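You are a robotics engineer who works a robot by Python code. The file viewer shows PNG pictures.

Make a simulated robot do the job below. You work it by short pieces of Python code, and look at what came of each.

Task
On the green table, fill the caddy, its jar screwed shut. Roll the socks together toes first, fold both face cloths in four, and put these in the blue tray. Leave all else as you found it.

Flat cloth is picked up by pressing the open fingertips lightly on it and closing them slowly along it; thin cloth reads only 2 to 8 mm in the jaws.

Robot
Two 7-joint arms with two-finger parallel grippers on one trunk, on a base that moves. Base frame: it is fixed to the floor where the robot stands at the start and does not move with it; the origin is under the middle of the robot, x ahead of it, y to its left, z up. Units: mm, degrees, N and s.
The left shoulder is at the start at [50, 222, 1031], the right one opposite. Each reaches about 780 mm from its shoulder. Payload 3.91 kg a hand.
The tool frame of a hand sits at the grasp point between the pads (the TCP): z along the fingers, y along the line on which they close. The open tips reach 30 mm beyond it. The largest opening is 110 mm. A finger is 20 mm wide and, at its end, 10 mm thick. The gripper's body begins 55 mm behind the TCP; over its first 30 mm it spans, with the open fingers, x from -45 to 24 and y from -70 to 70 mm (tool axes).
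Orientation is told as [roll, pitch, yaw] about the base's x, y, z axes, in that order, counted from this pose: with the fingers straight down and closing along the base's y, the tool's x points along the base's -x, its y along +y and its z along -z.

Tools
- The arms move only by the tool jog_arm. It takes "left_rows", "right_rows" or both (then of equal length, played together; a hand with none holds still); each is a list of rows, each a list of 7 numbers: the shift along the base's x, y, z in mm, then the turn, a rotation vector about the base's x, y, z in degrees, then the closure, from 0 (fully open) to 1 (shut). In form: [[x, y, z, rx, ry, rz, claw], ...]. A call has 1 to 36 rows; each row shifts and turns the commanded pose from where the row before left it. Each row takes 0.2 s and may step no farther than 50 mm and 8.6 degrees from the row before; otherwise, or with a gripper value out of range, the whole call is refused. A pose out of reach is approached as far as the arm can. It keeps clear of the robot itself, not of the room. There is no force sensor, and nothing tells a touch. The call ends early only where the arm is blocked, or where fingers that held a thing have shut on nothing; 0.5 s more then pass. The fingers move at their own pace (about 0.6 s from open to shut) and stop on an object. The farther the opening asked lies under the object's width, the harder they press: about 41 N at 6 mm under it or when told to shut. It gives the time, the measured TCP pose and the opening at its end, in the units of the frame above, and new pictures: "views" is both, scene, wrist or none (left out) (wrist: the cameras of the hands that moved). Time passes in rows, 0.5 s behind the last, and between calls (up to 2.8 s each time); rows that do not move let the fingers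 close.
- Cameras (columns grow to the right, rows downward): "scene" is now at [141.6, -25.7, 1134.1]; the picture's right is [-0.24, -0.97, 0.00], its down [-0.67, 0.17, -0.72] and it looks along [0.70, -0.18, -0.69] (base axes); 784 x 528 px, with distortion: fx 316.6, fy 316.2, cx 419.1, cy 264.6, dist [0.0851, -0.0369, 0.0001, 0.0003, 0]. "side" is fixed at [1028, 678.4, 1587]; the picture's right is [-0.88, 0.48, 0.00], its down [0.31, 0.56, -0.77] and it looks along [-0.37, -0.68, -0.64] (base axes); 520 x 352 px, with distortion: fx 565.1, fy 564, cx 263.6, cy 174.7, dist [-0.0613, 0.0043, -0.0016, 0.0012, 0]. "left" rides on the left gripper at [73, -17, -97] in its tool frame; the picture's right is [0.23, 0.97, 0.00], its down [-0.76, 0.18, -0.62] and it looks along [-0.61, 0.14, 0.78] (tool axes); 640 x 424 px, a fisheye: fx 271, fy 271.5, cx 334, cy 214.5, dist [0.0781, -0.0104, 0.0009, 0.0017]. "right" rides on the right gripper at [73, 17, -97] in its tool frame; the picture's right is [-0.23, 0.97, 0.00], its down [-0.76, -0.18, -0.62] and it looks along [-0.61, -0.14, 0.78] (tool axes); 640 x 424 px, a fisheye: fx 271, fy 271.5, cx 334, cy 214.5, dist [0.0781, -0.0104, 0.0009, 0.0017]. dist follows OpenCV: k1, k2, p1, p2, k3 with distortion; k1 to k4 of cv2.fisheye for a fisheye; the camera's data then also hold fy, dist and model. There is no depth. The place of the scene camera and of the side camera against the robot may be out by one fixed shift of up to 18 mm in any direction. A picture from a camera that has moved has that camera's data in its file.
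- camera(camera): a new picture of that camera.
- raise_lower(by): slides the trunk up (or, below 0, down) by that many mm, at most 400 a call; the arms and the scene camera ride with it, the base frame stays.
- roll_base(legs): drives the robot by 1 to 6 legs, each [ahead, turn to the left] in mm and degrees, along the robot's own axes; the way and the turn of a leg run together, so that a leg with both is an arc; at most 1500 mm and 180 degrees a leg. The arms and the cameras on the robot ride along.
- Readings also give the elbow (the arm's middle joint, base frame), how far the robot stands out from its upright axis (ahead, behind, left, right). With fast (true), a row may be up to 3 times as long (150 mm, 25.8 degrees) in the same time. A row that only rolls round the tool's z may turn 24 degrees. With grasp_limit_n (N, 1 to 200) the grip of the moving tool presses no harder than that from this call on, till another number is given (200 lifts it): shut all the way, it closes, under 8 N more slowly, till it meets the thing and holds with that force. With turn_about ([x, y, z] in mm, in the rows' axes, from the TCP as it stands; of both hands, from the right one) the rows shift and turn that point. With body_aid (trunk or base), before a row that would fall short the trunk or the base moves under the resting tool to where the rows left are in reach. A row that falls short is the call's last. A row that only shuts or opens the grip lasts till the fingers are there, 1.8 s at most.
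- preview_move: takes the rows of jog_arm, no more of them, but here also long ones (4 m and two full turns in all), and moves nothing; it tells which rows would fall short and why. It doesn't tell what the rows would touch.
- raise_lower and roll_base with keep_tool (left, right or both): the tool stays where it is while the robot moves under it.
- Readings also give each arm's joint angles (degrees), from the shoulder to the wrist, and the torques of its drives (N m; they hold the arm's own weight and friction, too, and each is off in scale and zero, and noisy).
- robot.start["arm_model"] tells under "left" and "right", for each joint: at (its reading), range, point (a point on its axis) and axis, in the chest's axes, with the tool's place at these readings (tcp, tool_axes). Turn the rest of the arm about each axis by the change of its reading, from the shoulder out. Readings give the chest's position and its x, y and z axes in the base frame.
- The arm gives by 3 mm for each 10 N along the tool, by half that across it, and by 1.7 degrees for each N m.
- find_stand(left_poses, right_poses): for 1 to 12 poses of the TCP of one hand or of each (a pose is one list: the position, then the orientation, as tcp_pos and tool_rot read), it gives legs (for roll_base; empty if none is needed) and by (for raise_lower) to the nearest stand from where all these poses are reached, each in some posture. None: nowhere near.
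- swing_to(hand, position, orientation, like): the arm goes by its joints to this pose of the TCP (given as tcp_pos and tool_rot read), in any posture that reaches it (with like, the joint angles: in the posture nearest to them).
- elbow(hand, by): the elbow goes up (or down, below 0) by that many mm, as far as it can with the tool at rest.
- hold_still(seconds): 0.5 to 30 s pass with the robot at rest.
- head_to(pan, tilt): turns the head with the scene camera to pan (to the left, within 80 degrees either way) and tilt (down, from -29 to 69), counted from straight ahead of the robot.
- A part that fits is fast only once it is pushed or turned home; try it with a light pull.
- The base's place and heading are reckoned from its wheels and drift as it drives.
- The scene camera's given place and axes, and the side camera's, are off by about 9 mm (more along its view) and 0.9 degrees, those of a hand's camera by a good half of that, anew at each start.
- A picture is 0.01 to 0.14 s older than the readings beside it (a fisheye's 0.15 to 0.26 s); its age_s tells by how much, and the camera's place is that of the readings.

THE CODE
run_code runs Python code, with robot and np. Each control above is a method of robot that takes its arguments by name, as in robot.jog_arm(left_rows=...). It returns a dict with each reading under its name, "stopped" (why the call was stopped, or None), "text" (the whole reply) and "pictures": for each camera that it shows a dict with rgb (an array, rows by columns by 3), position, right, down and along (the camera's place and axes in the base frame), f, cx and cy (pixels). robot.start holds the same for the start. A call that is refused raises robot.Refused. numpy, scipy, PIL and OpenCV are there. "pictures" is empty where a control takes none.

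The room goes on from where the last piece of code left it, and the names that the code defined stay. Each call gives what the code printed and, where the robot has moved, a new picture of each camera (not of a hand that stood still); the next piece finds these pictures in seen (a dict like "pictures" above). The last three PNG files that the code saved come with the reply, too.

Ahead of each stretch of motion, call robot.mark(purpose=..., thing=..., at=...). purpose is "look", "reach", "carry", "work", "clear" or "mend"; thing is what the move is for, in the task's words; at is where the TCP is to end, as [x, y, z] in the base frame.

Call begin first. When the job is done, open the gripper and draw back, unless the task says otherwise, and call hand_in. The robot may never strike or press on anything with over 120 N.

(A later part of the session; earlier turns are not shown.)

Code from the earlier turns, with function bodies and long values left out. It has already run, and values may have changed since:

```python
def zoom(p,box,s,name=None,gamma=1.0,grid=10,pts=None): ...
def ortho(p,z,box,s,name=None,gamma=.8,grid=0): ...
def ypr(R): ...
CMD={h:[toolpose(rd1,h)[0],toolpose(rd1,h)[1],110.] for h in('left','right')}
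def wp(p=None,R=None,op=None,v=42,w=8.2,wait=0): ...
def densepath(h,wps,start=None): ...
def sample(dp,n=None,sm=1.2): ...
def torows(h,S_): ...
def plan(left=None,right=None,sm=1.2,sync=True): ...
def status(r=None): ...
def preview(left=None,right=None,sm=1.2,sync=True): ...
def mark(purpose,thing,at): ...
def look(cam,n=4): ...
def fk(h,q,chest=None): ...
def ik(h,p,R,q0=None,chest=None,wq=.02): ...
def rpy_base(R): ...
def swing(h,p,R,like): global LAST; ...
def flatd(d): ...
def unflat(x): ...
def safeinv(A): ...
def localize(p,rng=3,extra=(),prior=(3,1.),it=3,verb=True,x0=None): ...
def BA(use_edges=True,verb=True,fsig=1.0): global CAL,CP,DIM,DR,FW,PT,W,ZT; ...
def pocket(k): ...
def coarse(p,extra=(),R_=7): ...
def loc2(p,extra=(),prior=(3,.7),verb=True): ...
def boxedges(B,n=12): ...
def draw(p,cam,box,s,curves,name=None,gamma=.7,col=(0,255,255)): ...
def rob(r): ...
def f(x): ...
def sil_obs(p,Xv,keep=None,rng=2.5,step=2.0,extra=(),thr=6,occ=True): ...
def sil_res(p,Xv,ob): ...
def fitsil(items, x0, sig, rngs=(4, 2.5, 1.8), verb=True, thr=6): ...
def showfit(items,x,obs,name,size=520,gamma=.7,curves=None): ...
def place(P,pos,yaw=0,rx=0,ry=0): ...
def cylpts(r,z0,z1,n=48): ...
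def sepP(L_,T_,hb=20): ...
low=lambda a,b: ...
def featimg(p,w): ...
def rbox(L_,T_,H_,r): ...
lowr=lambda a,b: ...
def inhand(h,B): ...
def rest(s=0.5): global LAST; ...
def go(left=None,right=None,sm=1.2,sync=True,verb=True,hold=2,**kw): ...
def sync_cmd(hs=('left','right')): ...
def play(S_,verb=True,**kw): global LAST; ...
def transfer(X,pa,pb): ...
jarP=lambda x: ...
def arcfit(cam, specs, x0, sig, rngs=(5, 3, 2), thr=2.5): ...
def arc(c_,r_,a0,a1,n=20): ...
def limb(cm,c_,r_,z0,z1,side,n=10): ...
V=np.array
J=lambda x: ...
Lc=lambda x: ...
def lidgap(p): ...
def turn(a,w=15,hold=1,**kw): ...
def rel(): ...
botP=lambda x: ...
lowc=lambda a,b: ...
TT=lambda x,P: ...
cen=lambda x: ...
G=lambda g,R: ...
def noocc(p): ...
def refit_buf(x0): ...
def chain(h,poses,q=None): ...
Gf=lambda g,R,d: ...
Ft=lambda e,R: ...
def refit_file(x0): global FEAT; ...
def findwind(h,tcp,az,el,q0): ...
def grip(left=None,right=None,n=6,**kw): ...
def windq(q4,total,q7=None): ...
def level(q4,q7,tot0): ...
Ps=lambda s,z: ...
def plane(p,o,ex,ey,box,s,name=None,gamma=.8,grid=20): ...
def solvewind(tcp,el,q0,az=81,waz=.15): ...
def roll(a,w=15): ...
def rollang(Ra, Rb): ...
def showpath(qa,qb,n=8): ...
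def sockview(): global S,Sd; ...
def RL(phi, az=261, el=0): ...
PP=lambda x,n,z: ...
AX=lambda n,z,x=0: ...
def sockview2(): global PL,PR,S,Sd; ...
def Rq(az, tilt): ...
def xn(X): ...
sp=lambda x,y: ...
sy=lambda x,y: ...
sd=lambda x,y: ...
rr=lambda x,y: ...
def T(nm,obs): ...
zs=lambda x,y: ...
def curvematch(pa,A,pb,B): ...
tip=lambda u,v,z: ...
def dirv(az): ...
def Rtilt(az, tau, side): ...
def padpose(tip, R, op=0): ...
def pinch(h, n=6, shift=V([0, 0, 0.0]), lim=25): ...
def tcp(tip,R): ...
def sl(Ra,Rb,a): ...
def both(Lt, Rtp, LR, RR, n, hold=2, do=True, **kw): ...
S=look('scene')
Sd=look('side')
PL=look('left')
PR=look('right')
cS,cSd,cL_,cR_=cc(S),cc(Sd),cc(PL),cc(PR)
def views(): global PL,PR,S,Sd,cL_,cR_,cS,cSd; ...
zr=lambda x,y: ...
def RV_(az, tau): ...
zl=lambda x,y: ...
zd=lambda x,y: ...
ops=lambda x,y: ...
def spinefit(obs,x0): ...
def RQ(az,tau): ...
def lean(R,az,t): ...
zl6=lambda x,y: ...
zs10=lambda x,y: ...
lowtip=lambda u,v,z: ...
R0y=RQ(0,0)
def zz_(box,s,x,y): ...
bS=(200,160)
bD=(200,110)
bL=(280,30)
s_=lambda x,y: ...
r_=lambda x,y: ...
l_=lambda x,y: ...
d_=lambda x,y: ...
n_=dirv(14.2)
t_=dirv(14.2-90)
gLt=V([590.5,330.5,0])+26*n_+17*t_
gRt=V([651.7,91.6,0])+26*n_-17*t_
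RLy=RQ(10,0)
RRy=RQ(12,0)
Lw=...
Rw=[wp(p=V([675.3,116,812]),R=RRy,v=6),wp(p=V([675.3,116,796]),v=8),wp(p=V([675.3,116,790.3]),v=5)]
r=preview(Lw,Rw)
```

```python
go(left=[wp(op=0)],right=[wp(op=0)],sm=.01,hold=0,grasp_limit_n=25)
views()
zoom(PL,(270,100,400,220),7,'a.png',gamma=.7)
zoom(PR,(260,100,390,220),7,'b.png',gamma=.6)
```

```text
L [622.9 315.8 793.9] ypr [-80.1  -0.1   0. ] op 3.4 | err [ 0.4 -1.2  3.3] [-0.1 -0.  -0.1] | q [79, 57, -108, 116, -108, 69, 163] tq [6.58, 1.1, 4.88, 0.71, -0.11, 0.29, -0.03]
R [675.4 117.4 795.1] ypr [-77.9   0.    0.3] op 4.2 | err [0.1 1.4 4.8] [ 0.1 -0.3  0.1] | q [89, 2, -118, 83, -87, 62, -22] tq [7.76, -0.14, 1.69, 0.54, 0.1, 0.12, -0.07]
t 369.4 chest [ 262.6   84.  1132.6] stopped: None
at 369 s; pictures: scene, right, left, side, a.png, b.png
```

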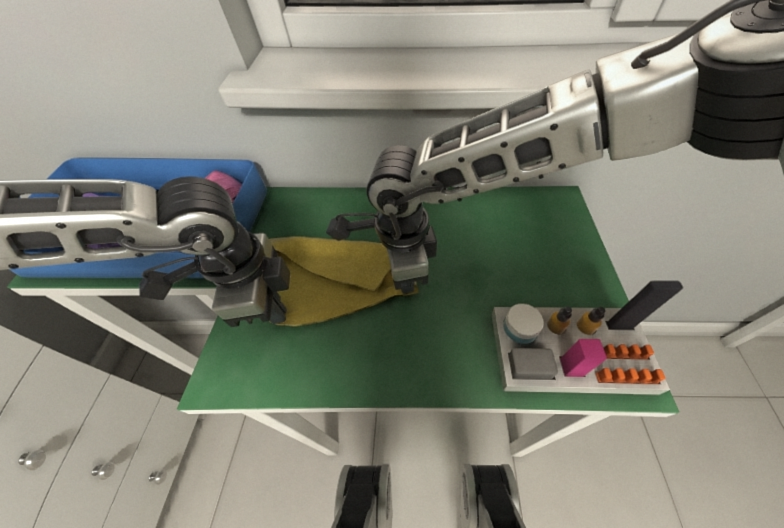

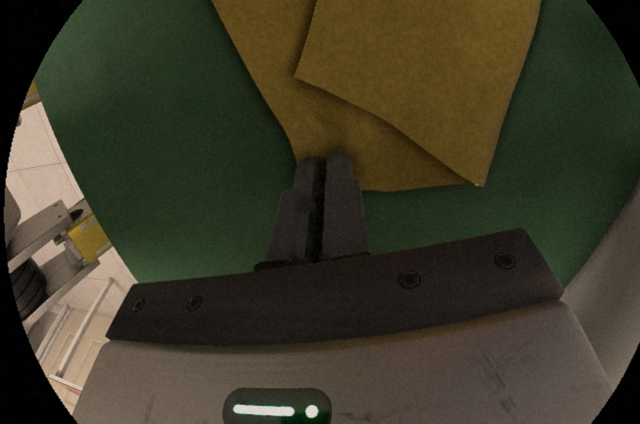

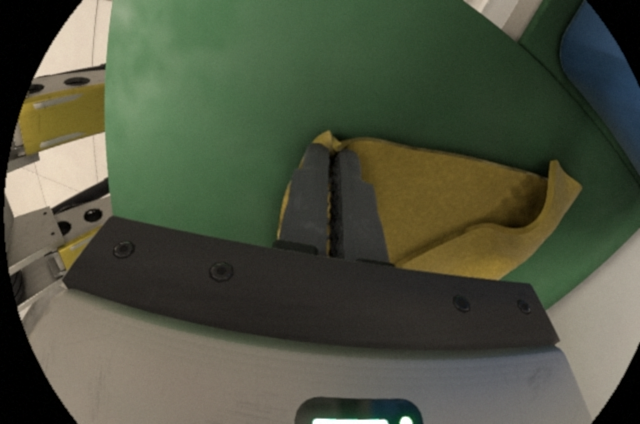

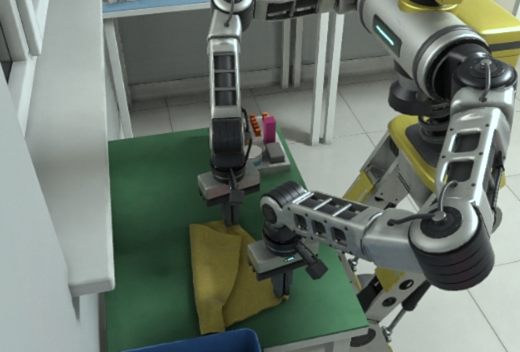

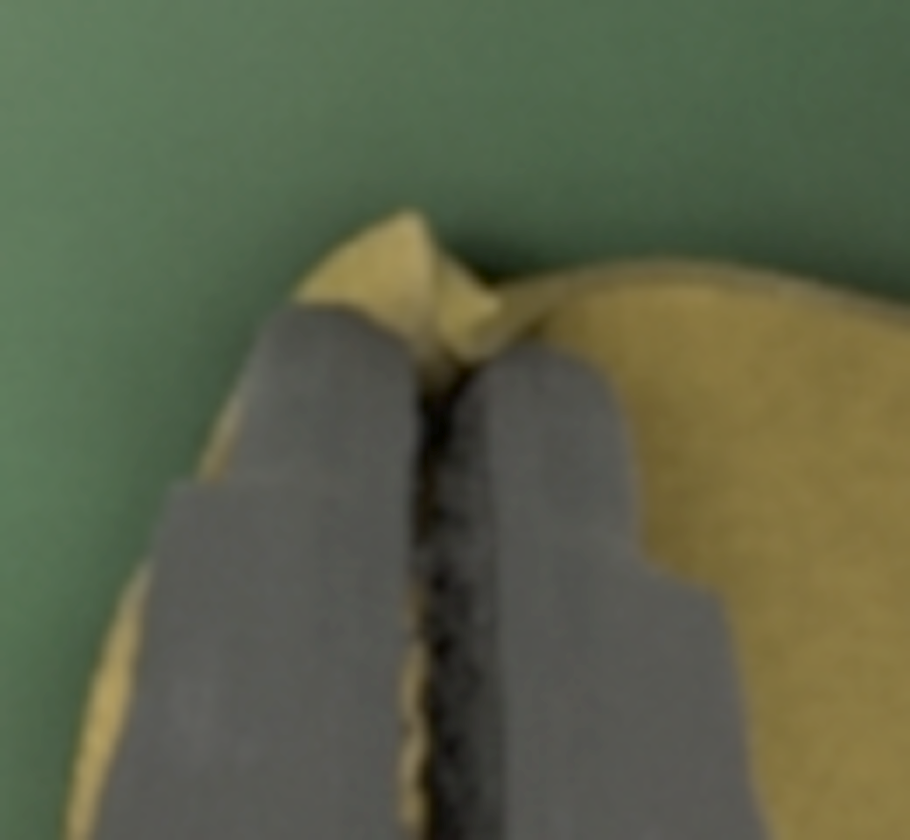

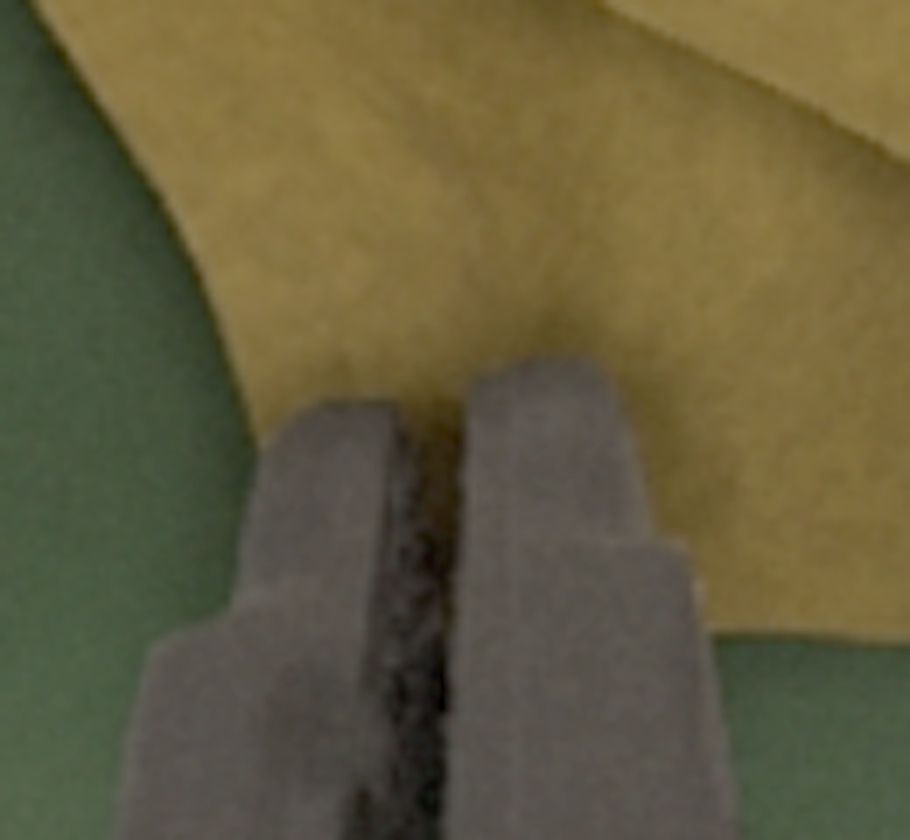

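```python
mark('work','yellow face cloth',tcp((640,272,1005),R0y))
pL=CMD['left'][0].copy();pR=CMD['right'][0].copy()
try:
    go([wp(p=pL+V([0.5,-3,7]),v=4),wp(p=pL+V([4,-9,38]),R=RQ(9,0),v=12)],[wp(p=pR+V([-.5,3,7]),v=4),wp(p=pR+V([-4,-1,38]),R=RQ(10,0),v=12)],sm=.6,hold=1)
except RuntimeError as e: print(e)
views()
zoom(PL,(270,100,400,220),7,'a.png',gamma=.7)
zoom(PR,(260,100,390,220),7,'b.png',gamma=.6)
zoom(S,(245,220,440,345),4.8,'c.png',gamma=.8)
```

```text
L [626.8 307.7 828.9] ypr [-81.1   0.   -0.2] op 3.4 | err [ 0.3 -0.3  0.3] [-0.   0.2 -0.1] | q [83, 57, -105, 118, -104, 74, 163] tq [8.64, 0.38, 7.73, 2.14, 0.09, 0.22, 0.03]
R [671.2 115.1 828.4] ypr [-79.9  -0.1   0.2] op 4.2 | err [-0.1  0.1  0.1] [-0.1 -0.2  0.1] | q [94, 4, -117, 87, -84, 64, -19] tq [12.4, 1.14, 5.16, 0.2, 0.06, 0.11, -0.01]
t 371.1 chest [ 263.5   84.2 1132.4] stopped: None
at 371 s; pictures: scene, right, left, side, a.png, b.png, c.png
```

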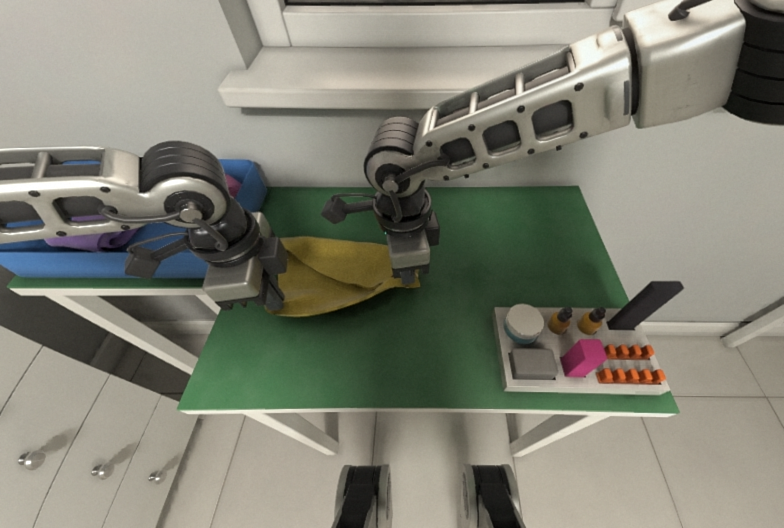

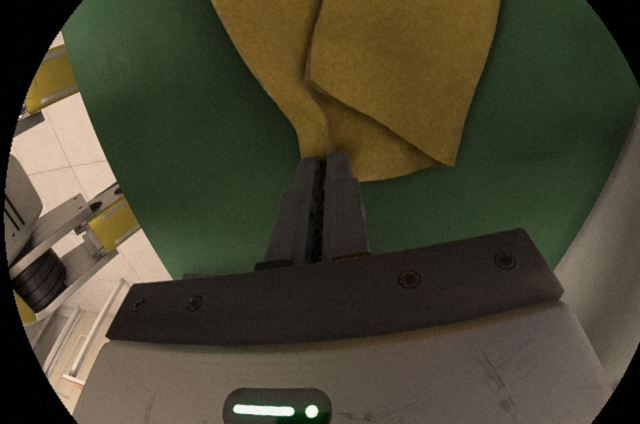

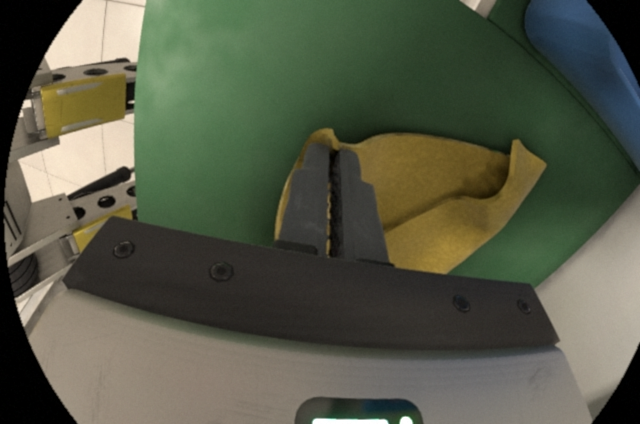

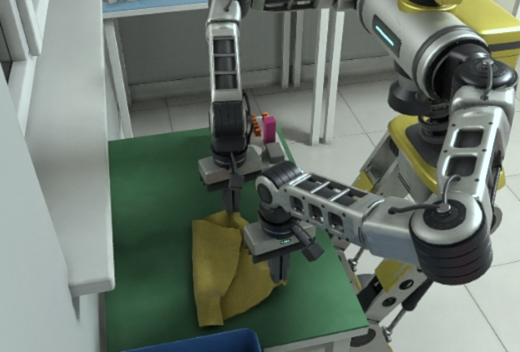

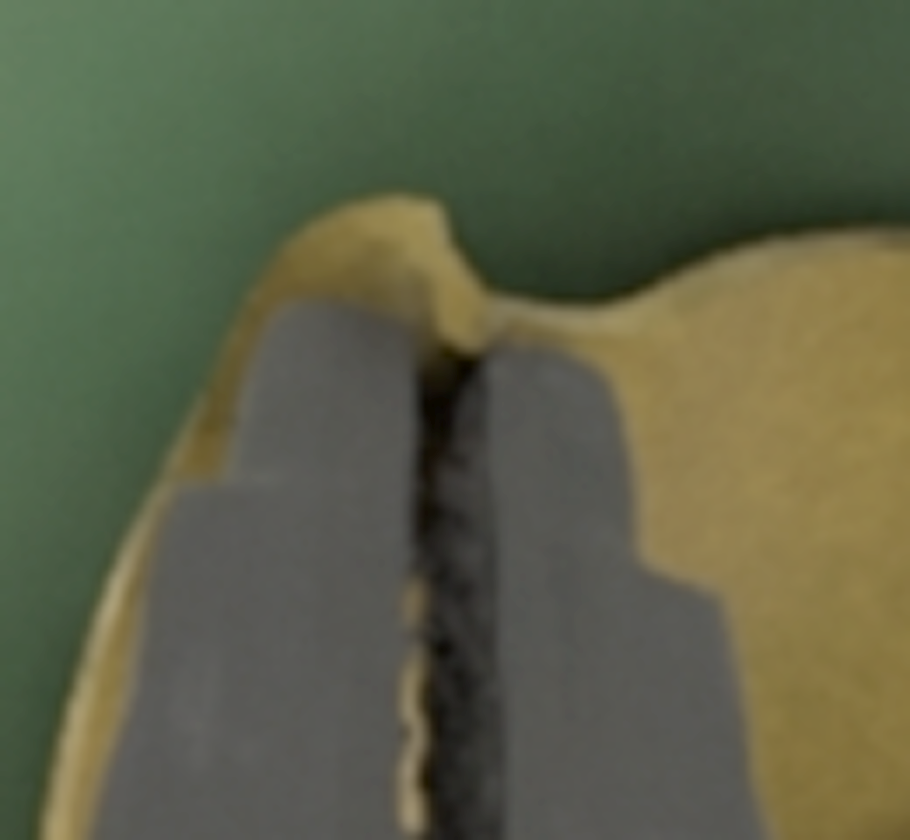

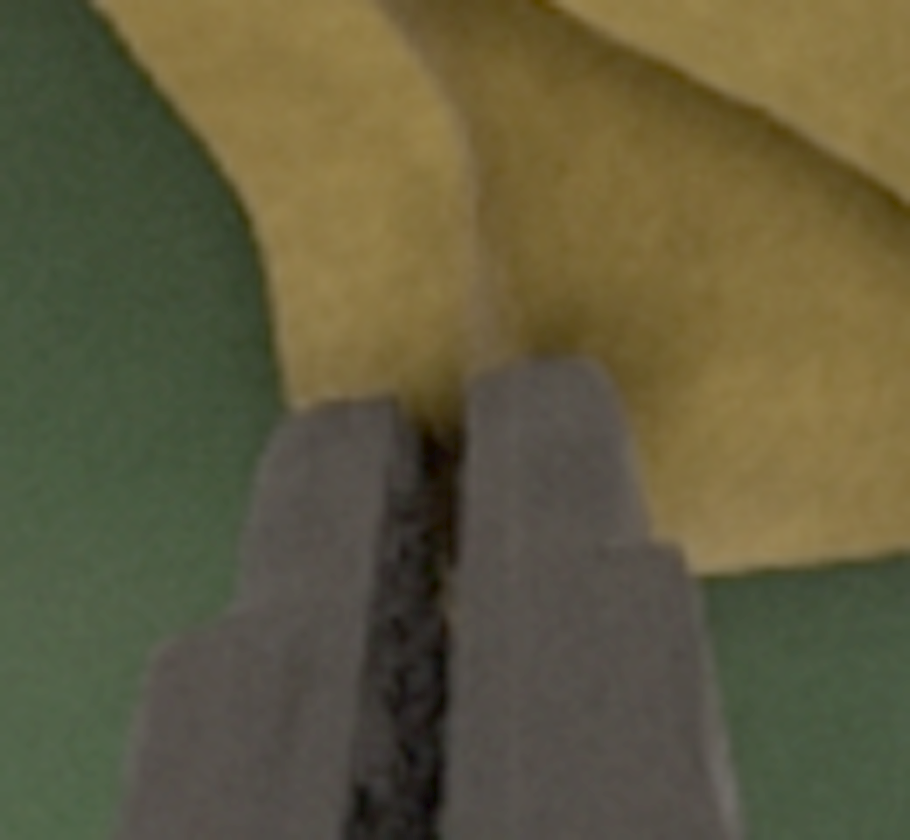

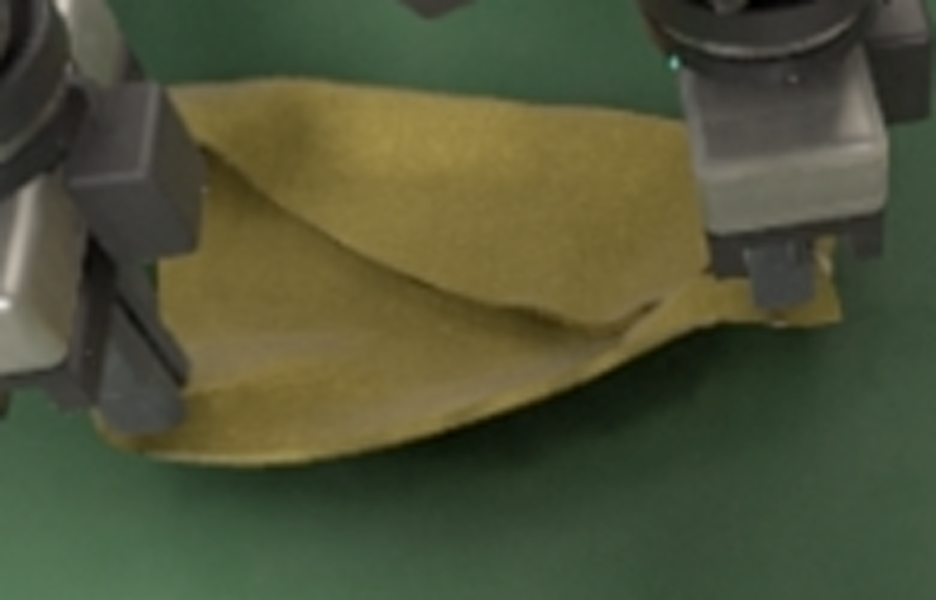

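```python
def pair(m,az,d=198):
    m=V(m,dtype=float);e=dirv(az+90)*d/2;return m+e,m-e
W_=[((645,200,870),9),((637,184,950),4),((630,174,1008),0)]
both([pair(m,a)[0] for m,a in W_],[pair(m,a)[1] for m,a in W_],[RQ(a*.7,0) for m,a in W_],[RQ(a*.8,0) for m,a in W_],13,hold=3)
views()
zoom(S,(200,160,490,330),3.2,'a.png',gamma=.8)
zoom(Sd,(200,110,330,290),5,'b.png',gamma=.8)
```

```text
[(21, np.float64(0.9)), (21, np.float64(1.0))] every row is in reach
L [ 630.   273.2 1038.4] ypr [-89.8  -0.1   0.1] op 3.4 | err [-0.   0.2  0.4] [-0.1 -0.1  0.2] | q [107, 52, -90, 119, -74, 96, 158] tq [8.17, -0.63, 7.43, -1.66, -0.06, 0.11, -0.1]
R [ 629.7   75.  1038.2] ypr [-90.   -0.1   0. ] op 4.2 | err [-0.3  0.   0.2] [-0.1 -0.  -0. ] | q [117, 17, -101, 104, -65, 82, -8] tq [9.95, 0.99, 4.87, -1.78, 0.01, -0.03, 0.01]
t 374.4 chest [ 263.5   84.2 1132.1] stopped: None
at 375 s; pictures: scene, right, left, side, a.png, b.png
```

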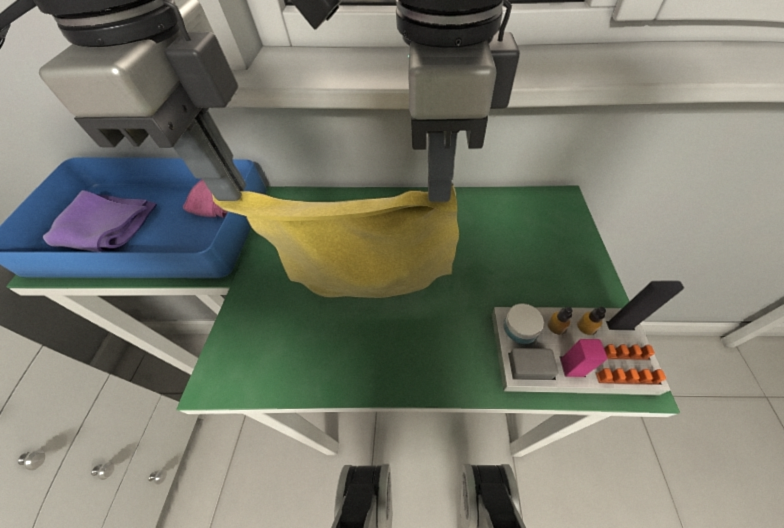

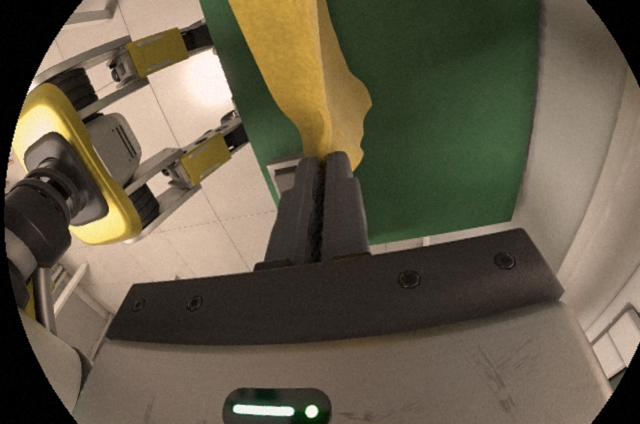

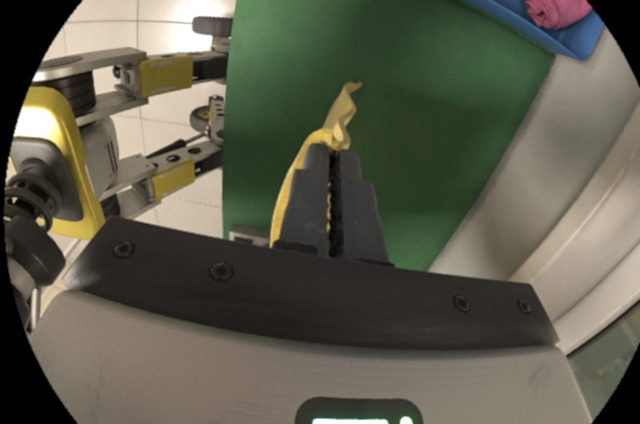

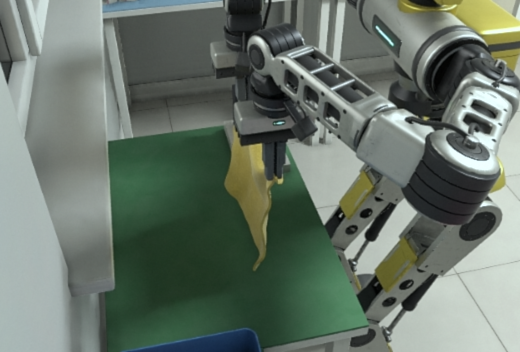

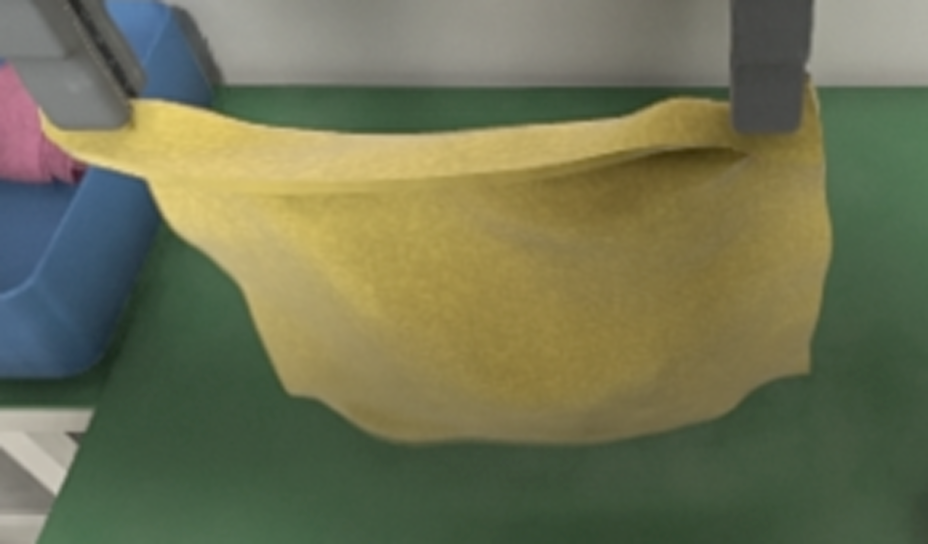

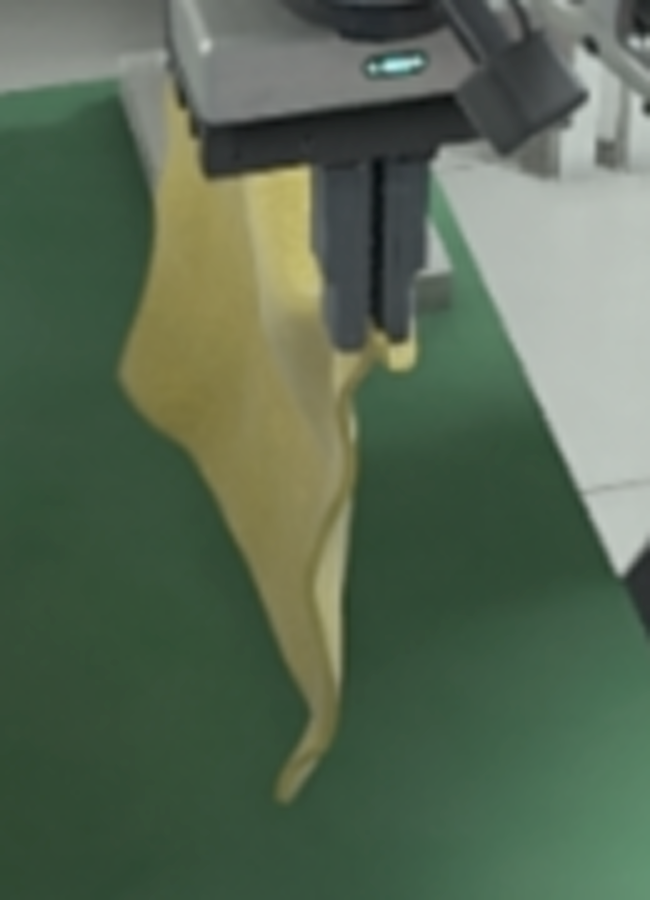

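```python
views()
zoom(S,(200,160,490,330),3.2,'a.png',gamma=.8)
zoom(Sd,(200,110,330,290),5,'b.png',gamma=.8)
zoom(PL,(280,30,400,180),6,'c.png',gamma=.8)
```

```text
at 376 s; pictures: a.png, b.png, c.png
```

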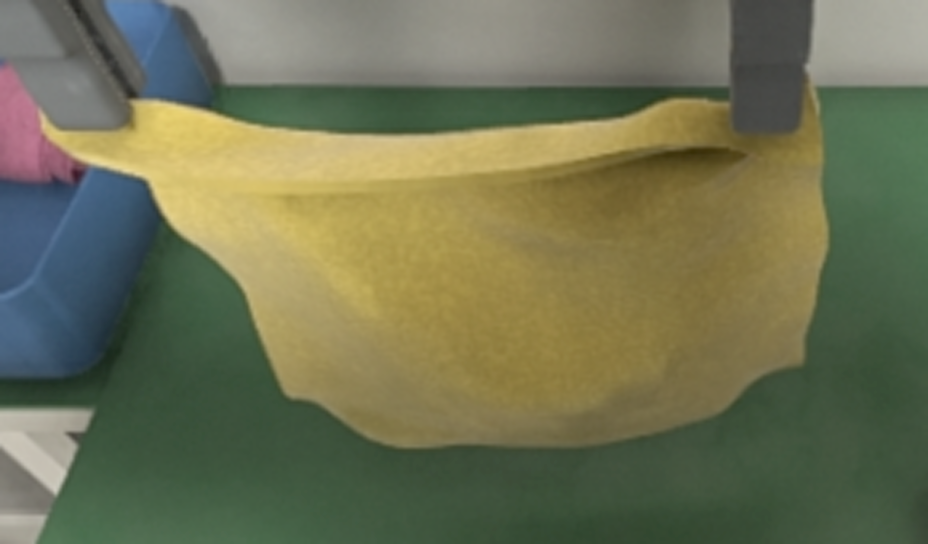

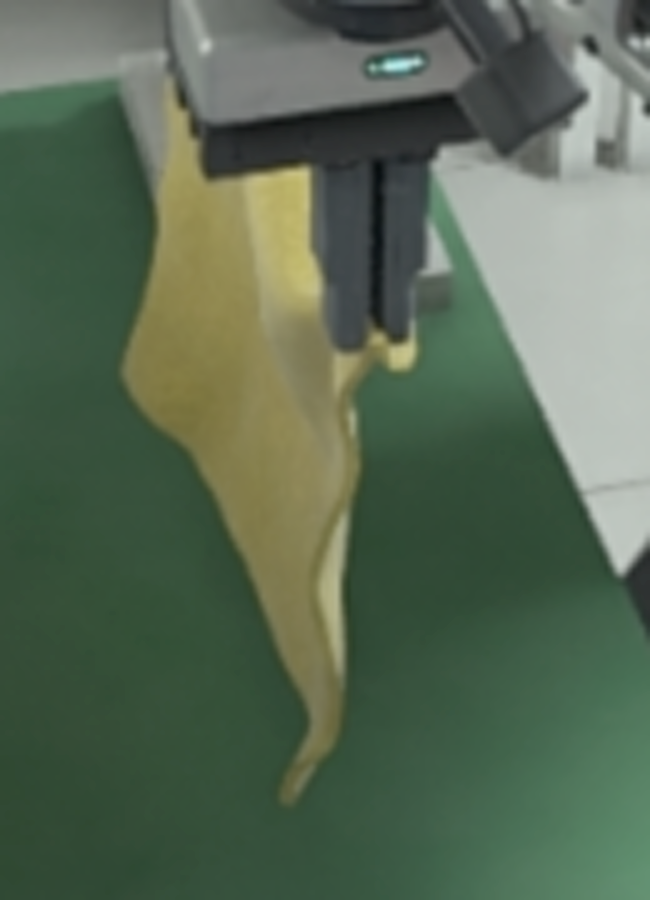

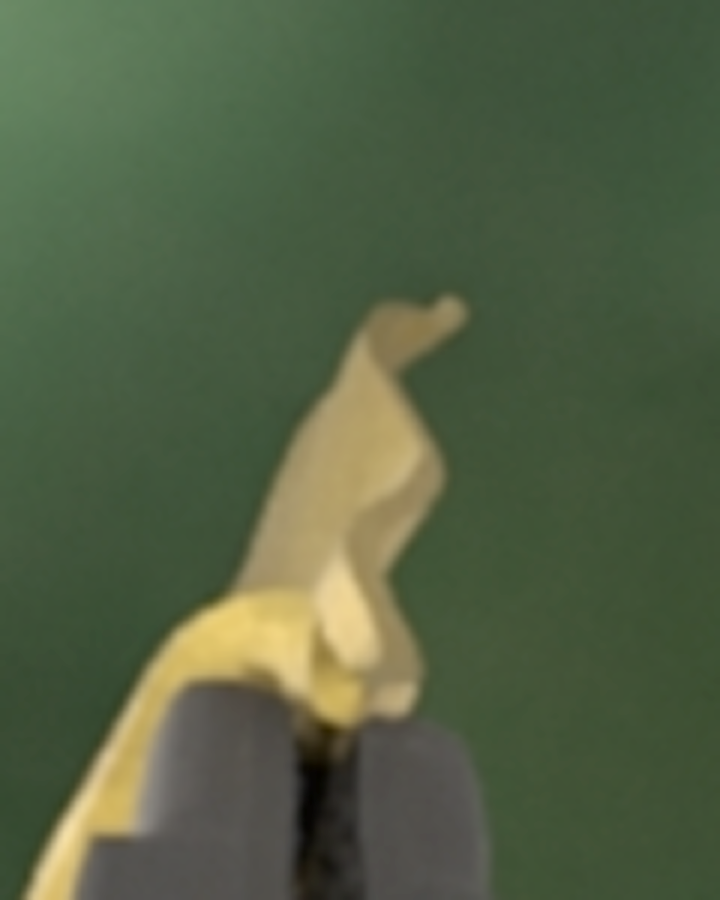

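```python
A=T('BL',[(cS,zz_(bS,3.2,288,397)),(cSd,zz_(bD,5,287,803)),(cL_,zz_(bL,6,455,308))])
B=T('BR',[(cS,zz_(bS,3.2,804,363)),(cSd,zz_(bD,5,122,372))])
curvematch(cS,[zz_(bS,3.2,*p) for p in [(400,446),(500,444),(600,444),(720,412)]],cSd,[zz_(bD,5,*p) for p in [(122,372),(150,420),(188,447),(240,560),(280,650),(312,715),(335,750)]])
```

```text
BL [656.5 285.5 809. ] [[3.6, -1.5], [2.0, -1.0], [1.7, -4.2]]
BR [672.2  44.6 809.3] [[0.4, -0.5], [0.4, 0.3]]
[637. 239. 792.] 0.0
[641. 193. 786.] 0.4
[643. 145. 782.] 0.4
[652.  86. 794.] 0.8
at 376 s; pictures: none, as the robot has not moved
```

```python
pth=[(642,987),(675,961),(717,920),(754,878)]
mark('work','yellow face cloth',tcp((754,273,878),R0y))
try: both([(u,273,z) for u,z in pth],[(u,75,z) for u,z in pth],[R0y]*4,[R0y]*4,12,hold=1)
except RuntimeError as e: print(e)
views()
ortho(cS,765,(580,800,10,340),2.8,'a.png',grid=20)
zoom(Sd,(160,120,330,300),5,'b.png',gamma=.8)
```

```text
[(19, np.float64(0.0)), (19, np.float64(0.0))] every row is in reach
L [753.7 273.3 908. ] ypr [-89.8  -0.1   0.1] op 3.4 | err [-0.3  0.3 -0. ] [-0.1 -0.1  0.2] | q [90, 39, -97, 90, -90, 83, 140] tq [11.4, 0.23, 8.41, -0.23, 0.01, 0.13, -0.09]
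R [753.8  75.1 908.1] ypr [-90.   0.   0.] op 4.2 | err [-0.2  0.1  0.1] [ 0.  0. -0.] | q [99, 8, -111, 75, -75, 74, -28] tq [13.23, 1.46, 4.9, -0.67, 0.02, 0.02, 0.05]
t 378.8 chest [ 263.5   84.2 1132.6] stopped: None
at 379 s; pictures: scene, right, left, side, a.png, b.png
```

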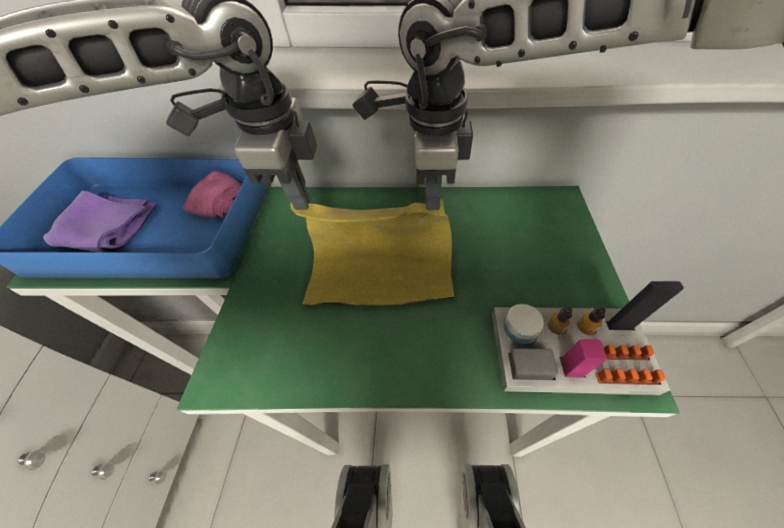

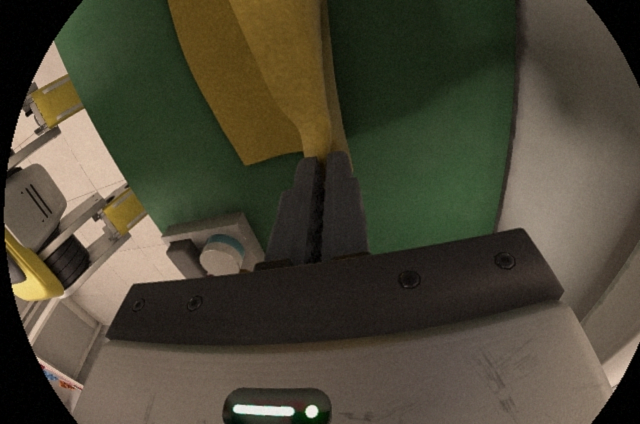

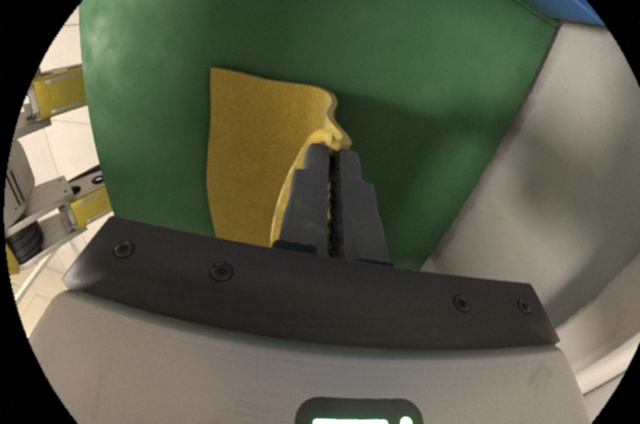

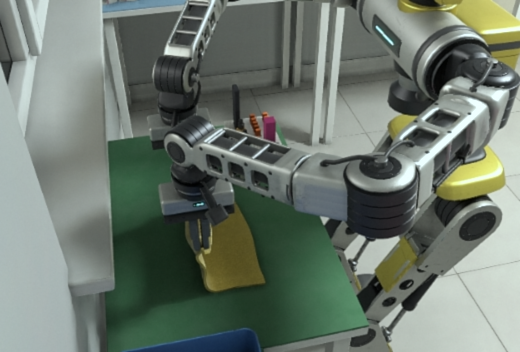

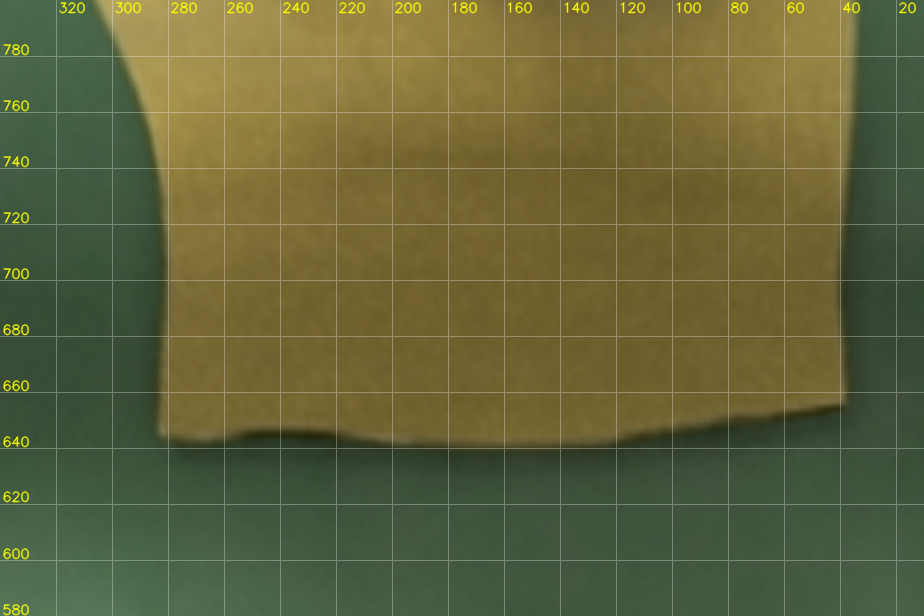

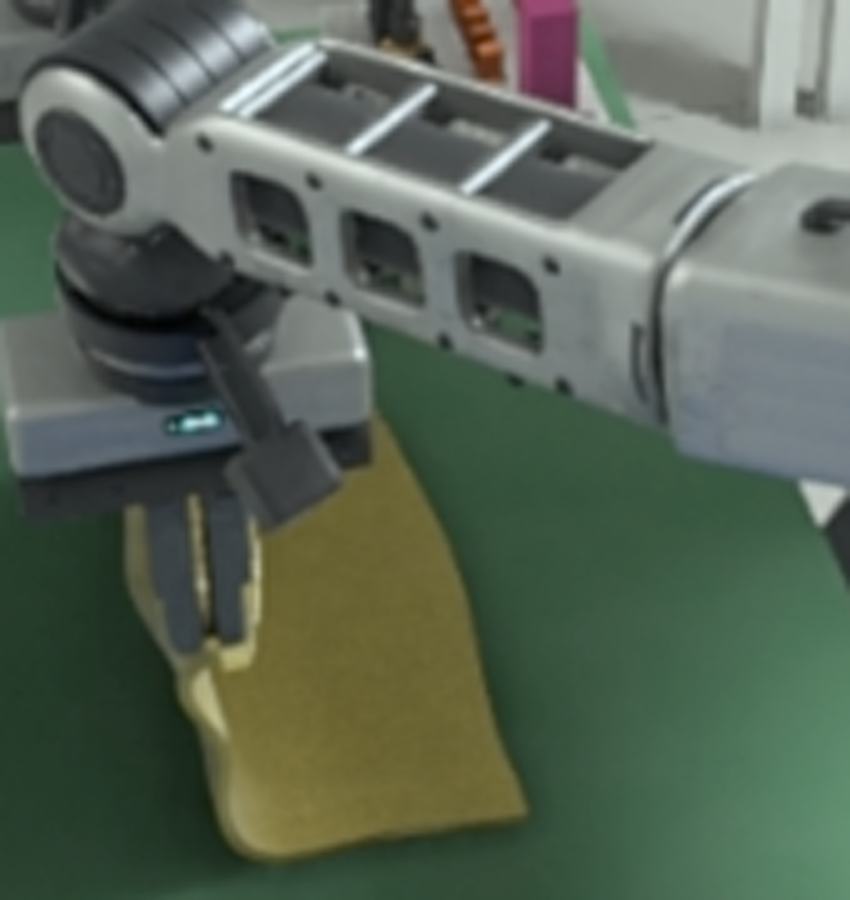

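```python
Lt=[(730,269,866),(701,265,837),(680,262,802),(685,262,778)]
Rp=[(734,70,866),(707,65,837),(688,61,802),(693,61,778)]
Rs=[RQ(a,0) for a in (1,2,2,2)]
mark('work','yellow face cloth',tcp(Lt[-1],Rs[-1]))
try: both(Lt,Rp,Rs,Rs,11,hold=1)
except RuntimeError as e: print(e)
views()
ortho(cS,768,(600,800,10,320),3,'a.png',grid=20)
ortho(cL_,768,(600,800,150,320),4.5,'b.png',grid=10)
ortho(cR_,768,(600,800,10,180),4.5,'c.png',grid=10)
```

```text
[(16, np.float64(0.5)), (16, np.float64(0.5))] every row is in reach
L [684.8 261.6 808.3] ypr [-88.1  -0.1   0.1] op 3.4 | err [-0.2 -0.4  0.3] [-0.1 -0.1 -0.1] | q [81, 43, -104, 102, -102, 72, 154] tq [9.92, 0.63, 7.74, 1.15, -0.09, 0.18, -0.12]
R [692.6  60.7 808.4] ypr [-88.1   0.    0. ] op 4.2 | err [-0.4 -0.3  0.4] [ 0.   0.  -0.1] | q [92, 12, -118, 88, -87, 62, -16] tq [12.12, 0.18, 4.71, -0.03, -0.06, 0.03, 0.02]
t 381.8 chest [ 263.5   84.2 1132.8] stopped: None
at 382 s; pictures: scene, right, left, side, a.png, b.png, c.png
```

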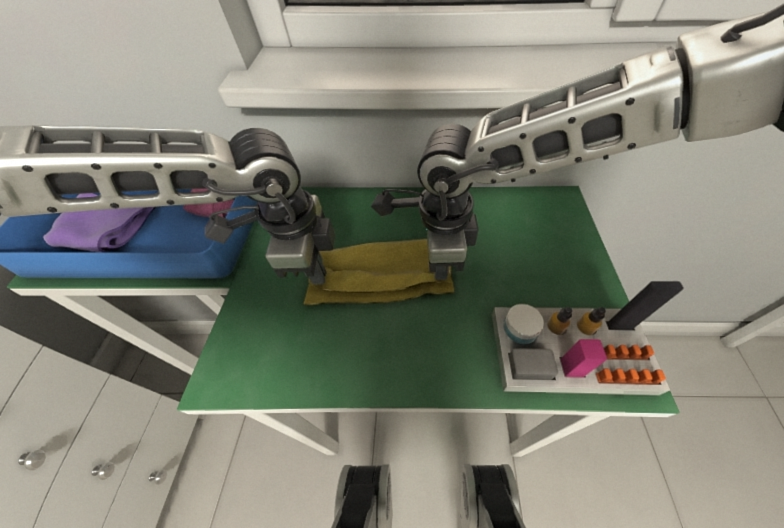

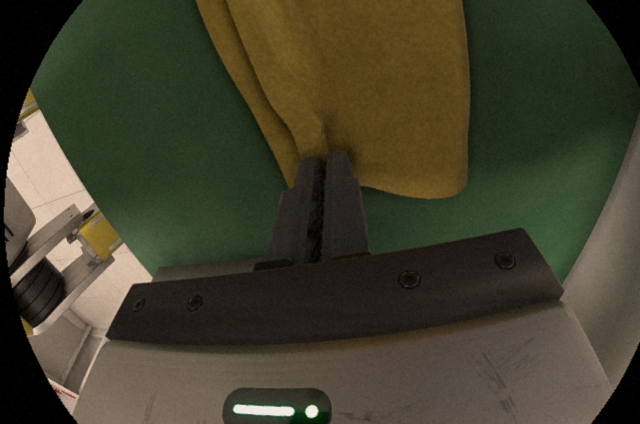

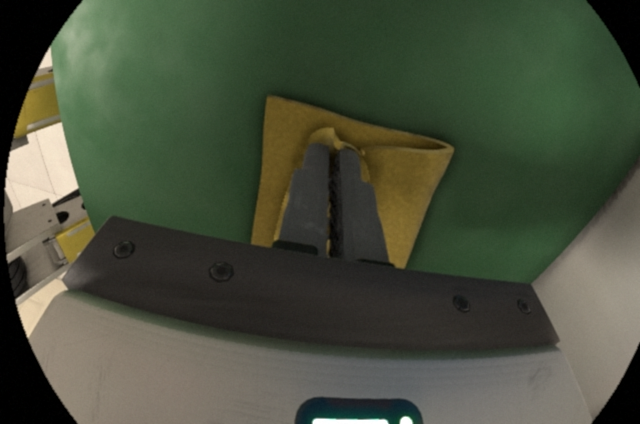

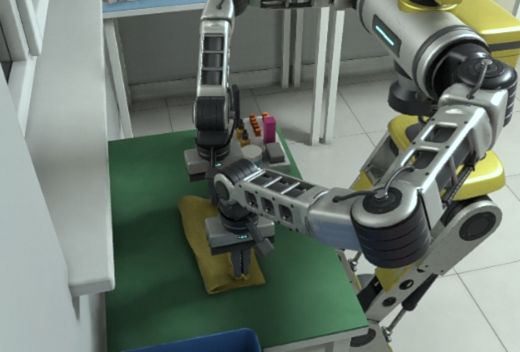

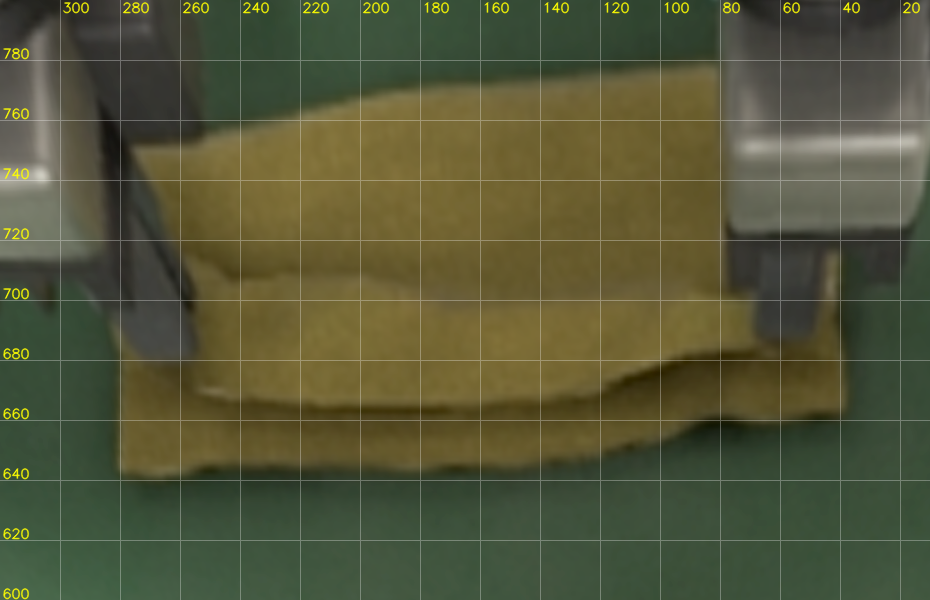

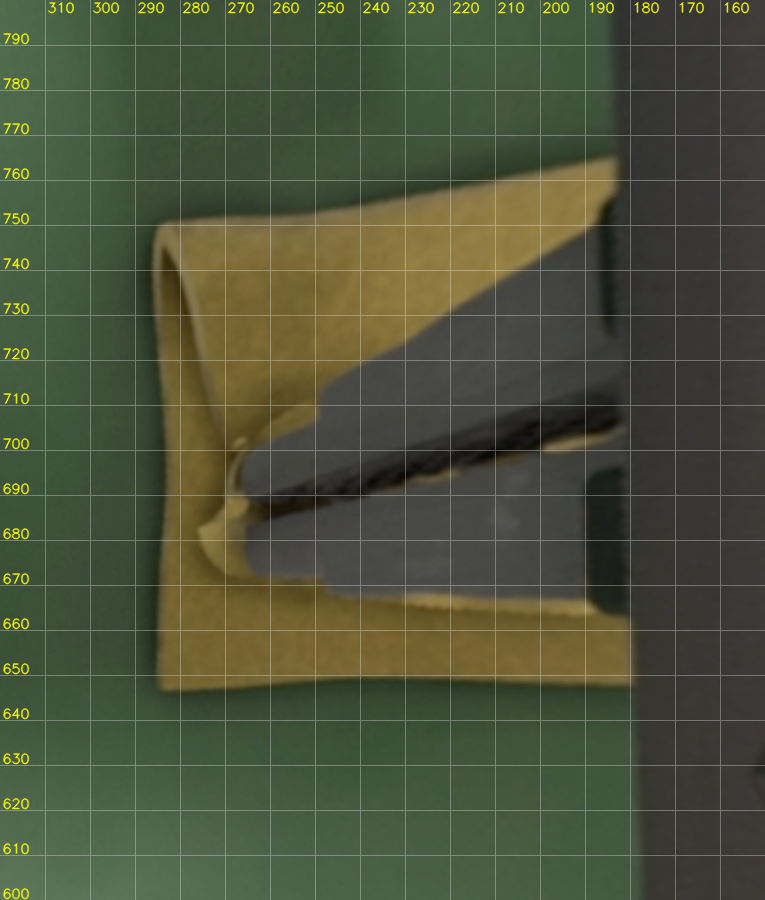

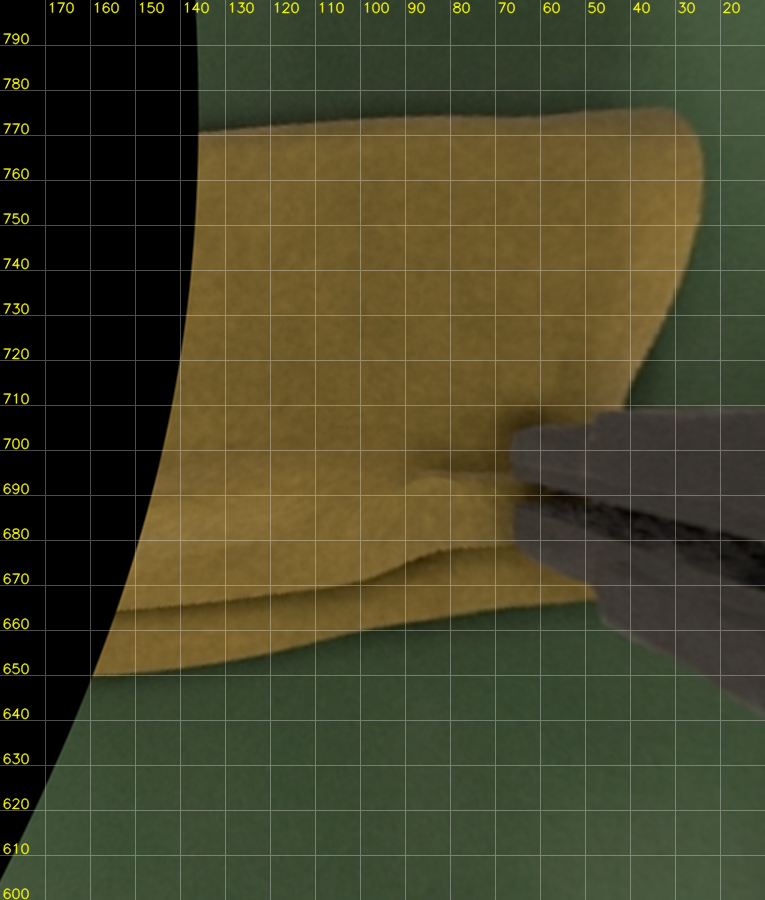

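```python
zoom(PL,(255,85,465,215),4.5,'a.png',gamma=.7)
zoom(Sd,(185,240,280,305),10,'b.png',gamma=.7)
zoom(S,(295,230,470,315),5.5,'c.png',gamma=.7)
```

```text
at 382 s; pictures: a.png, b.png, c.png
```

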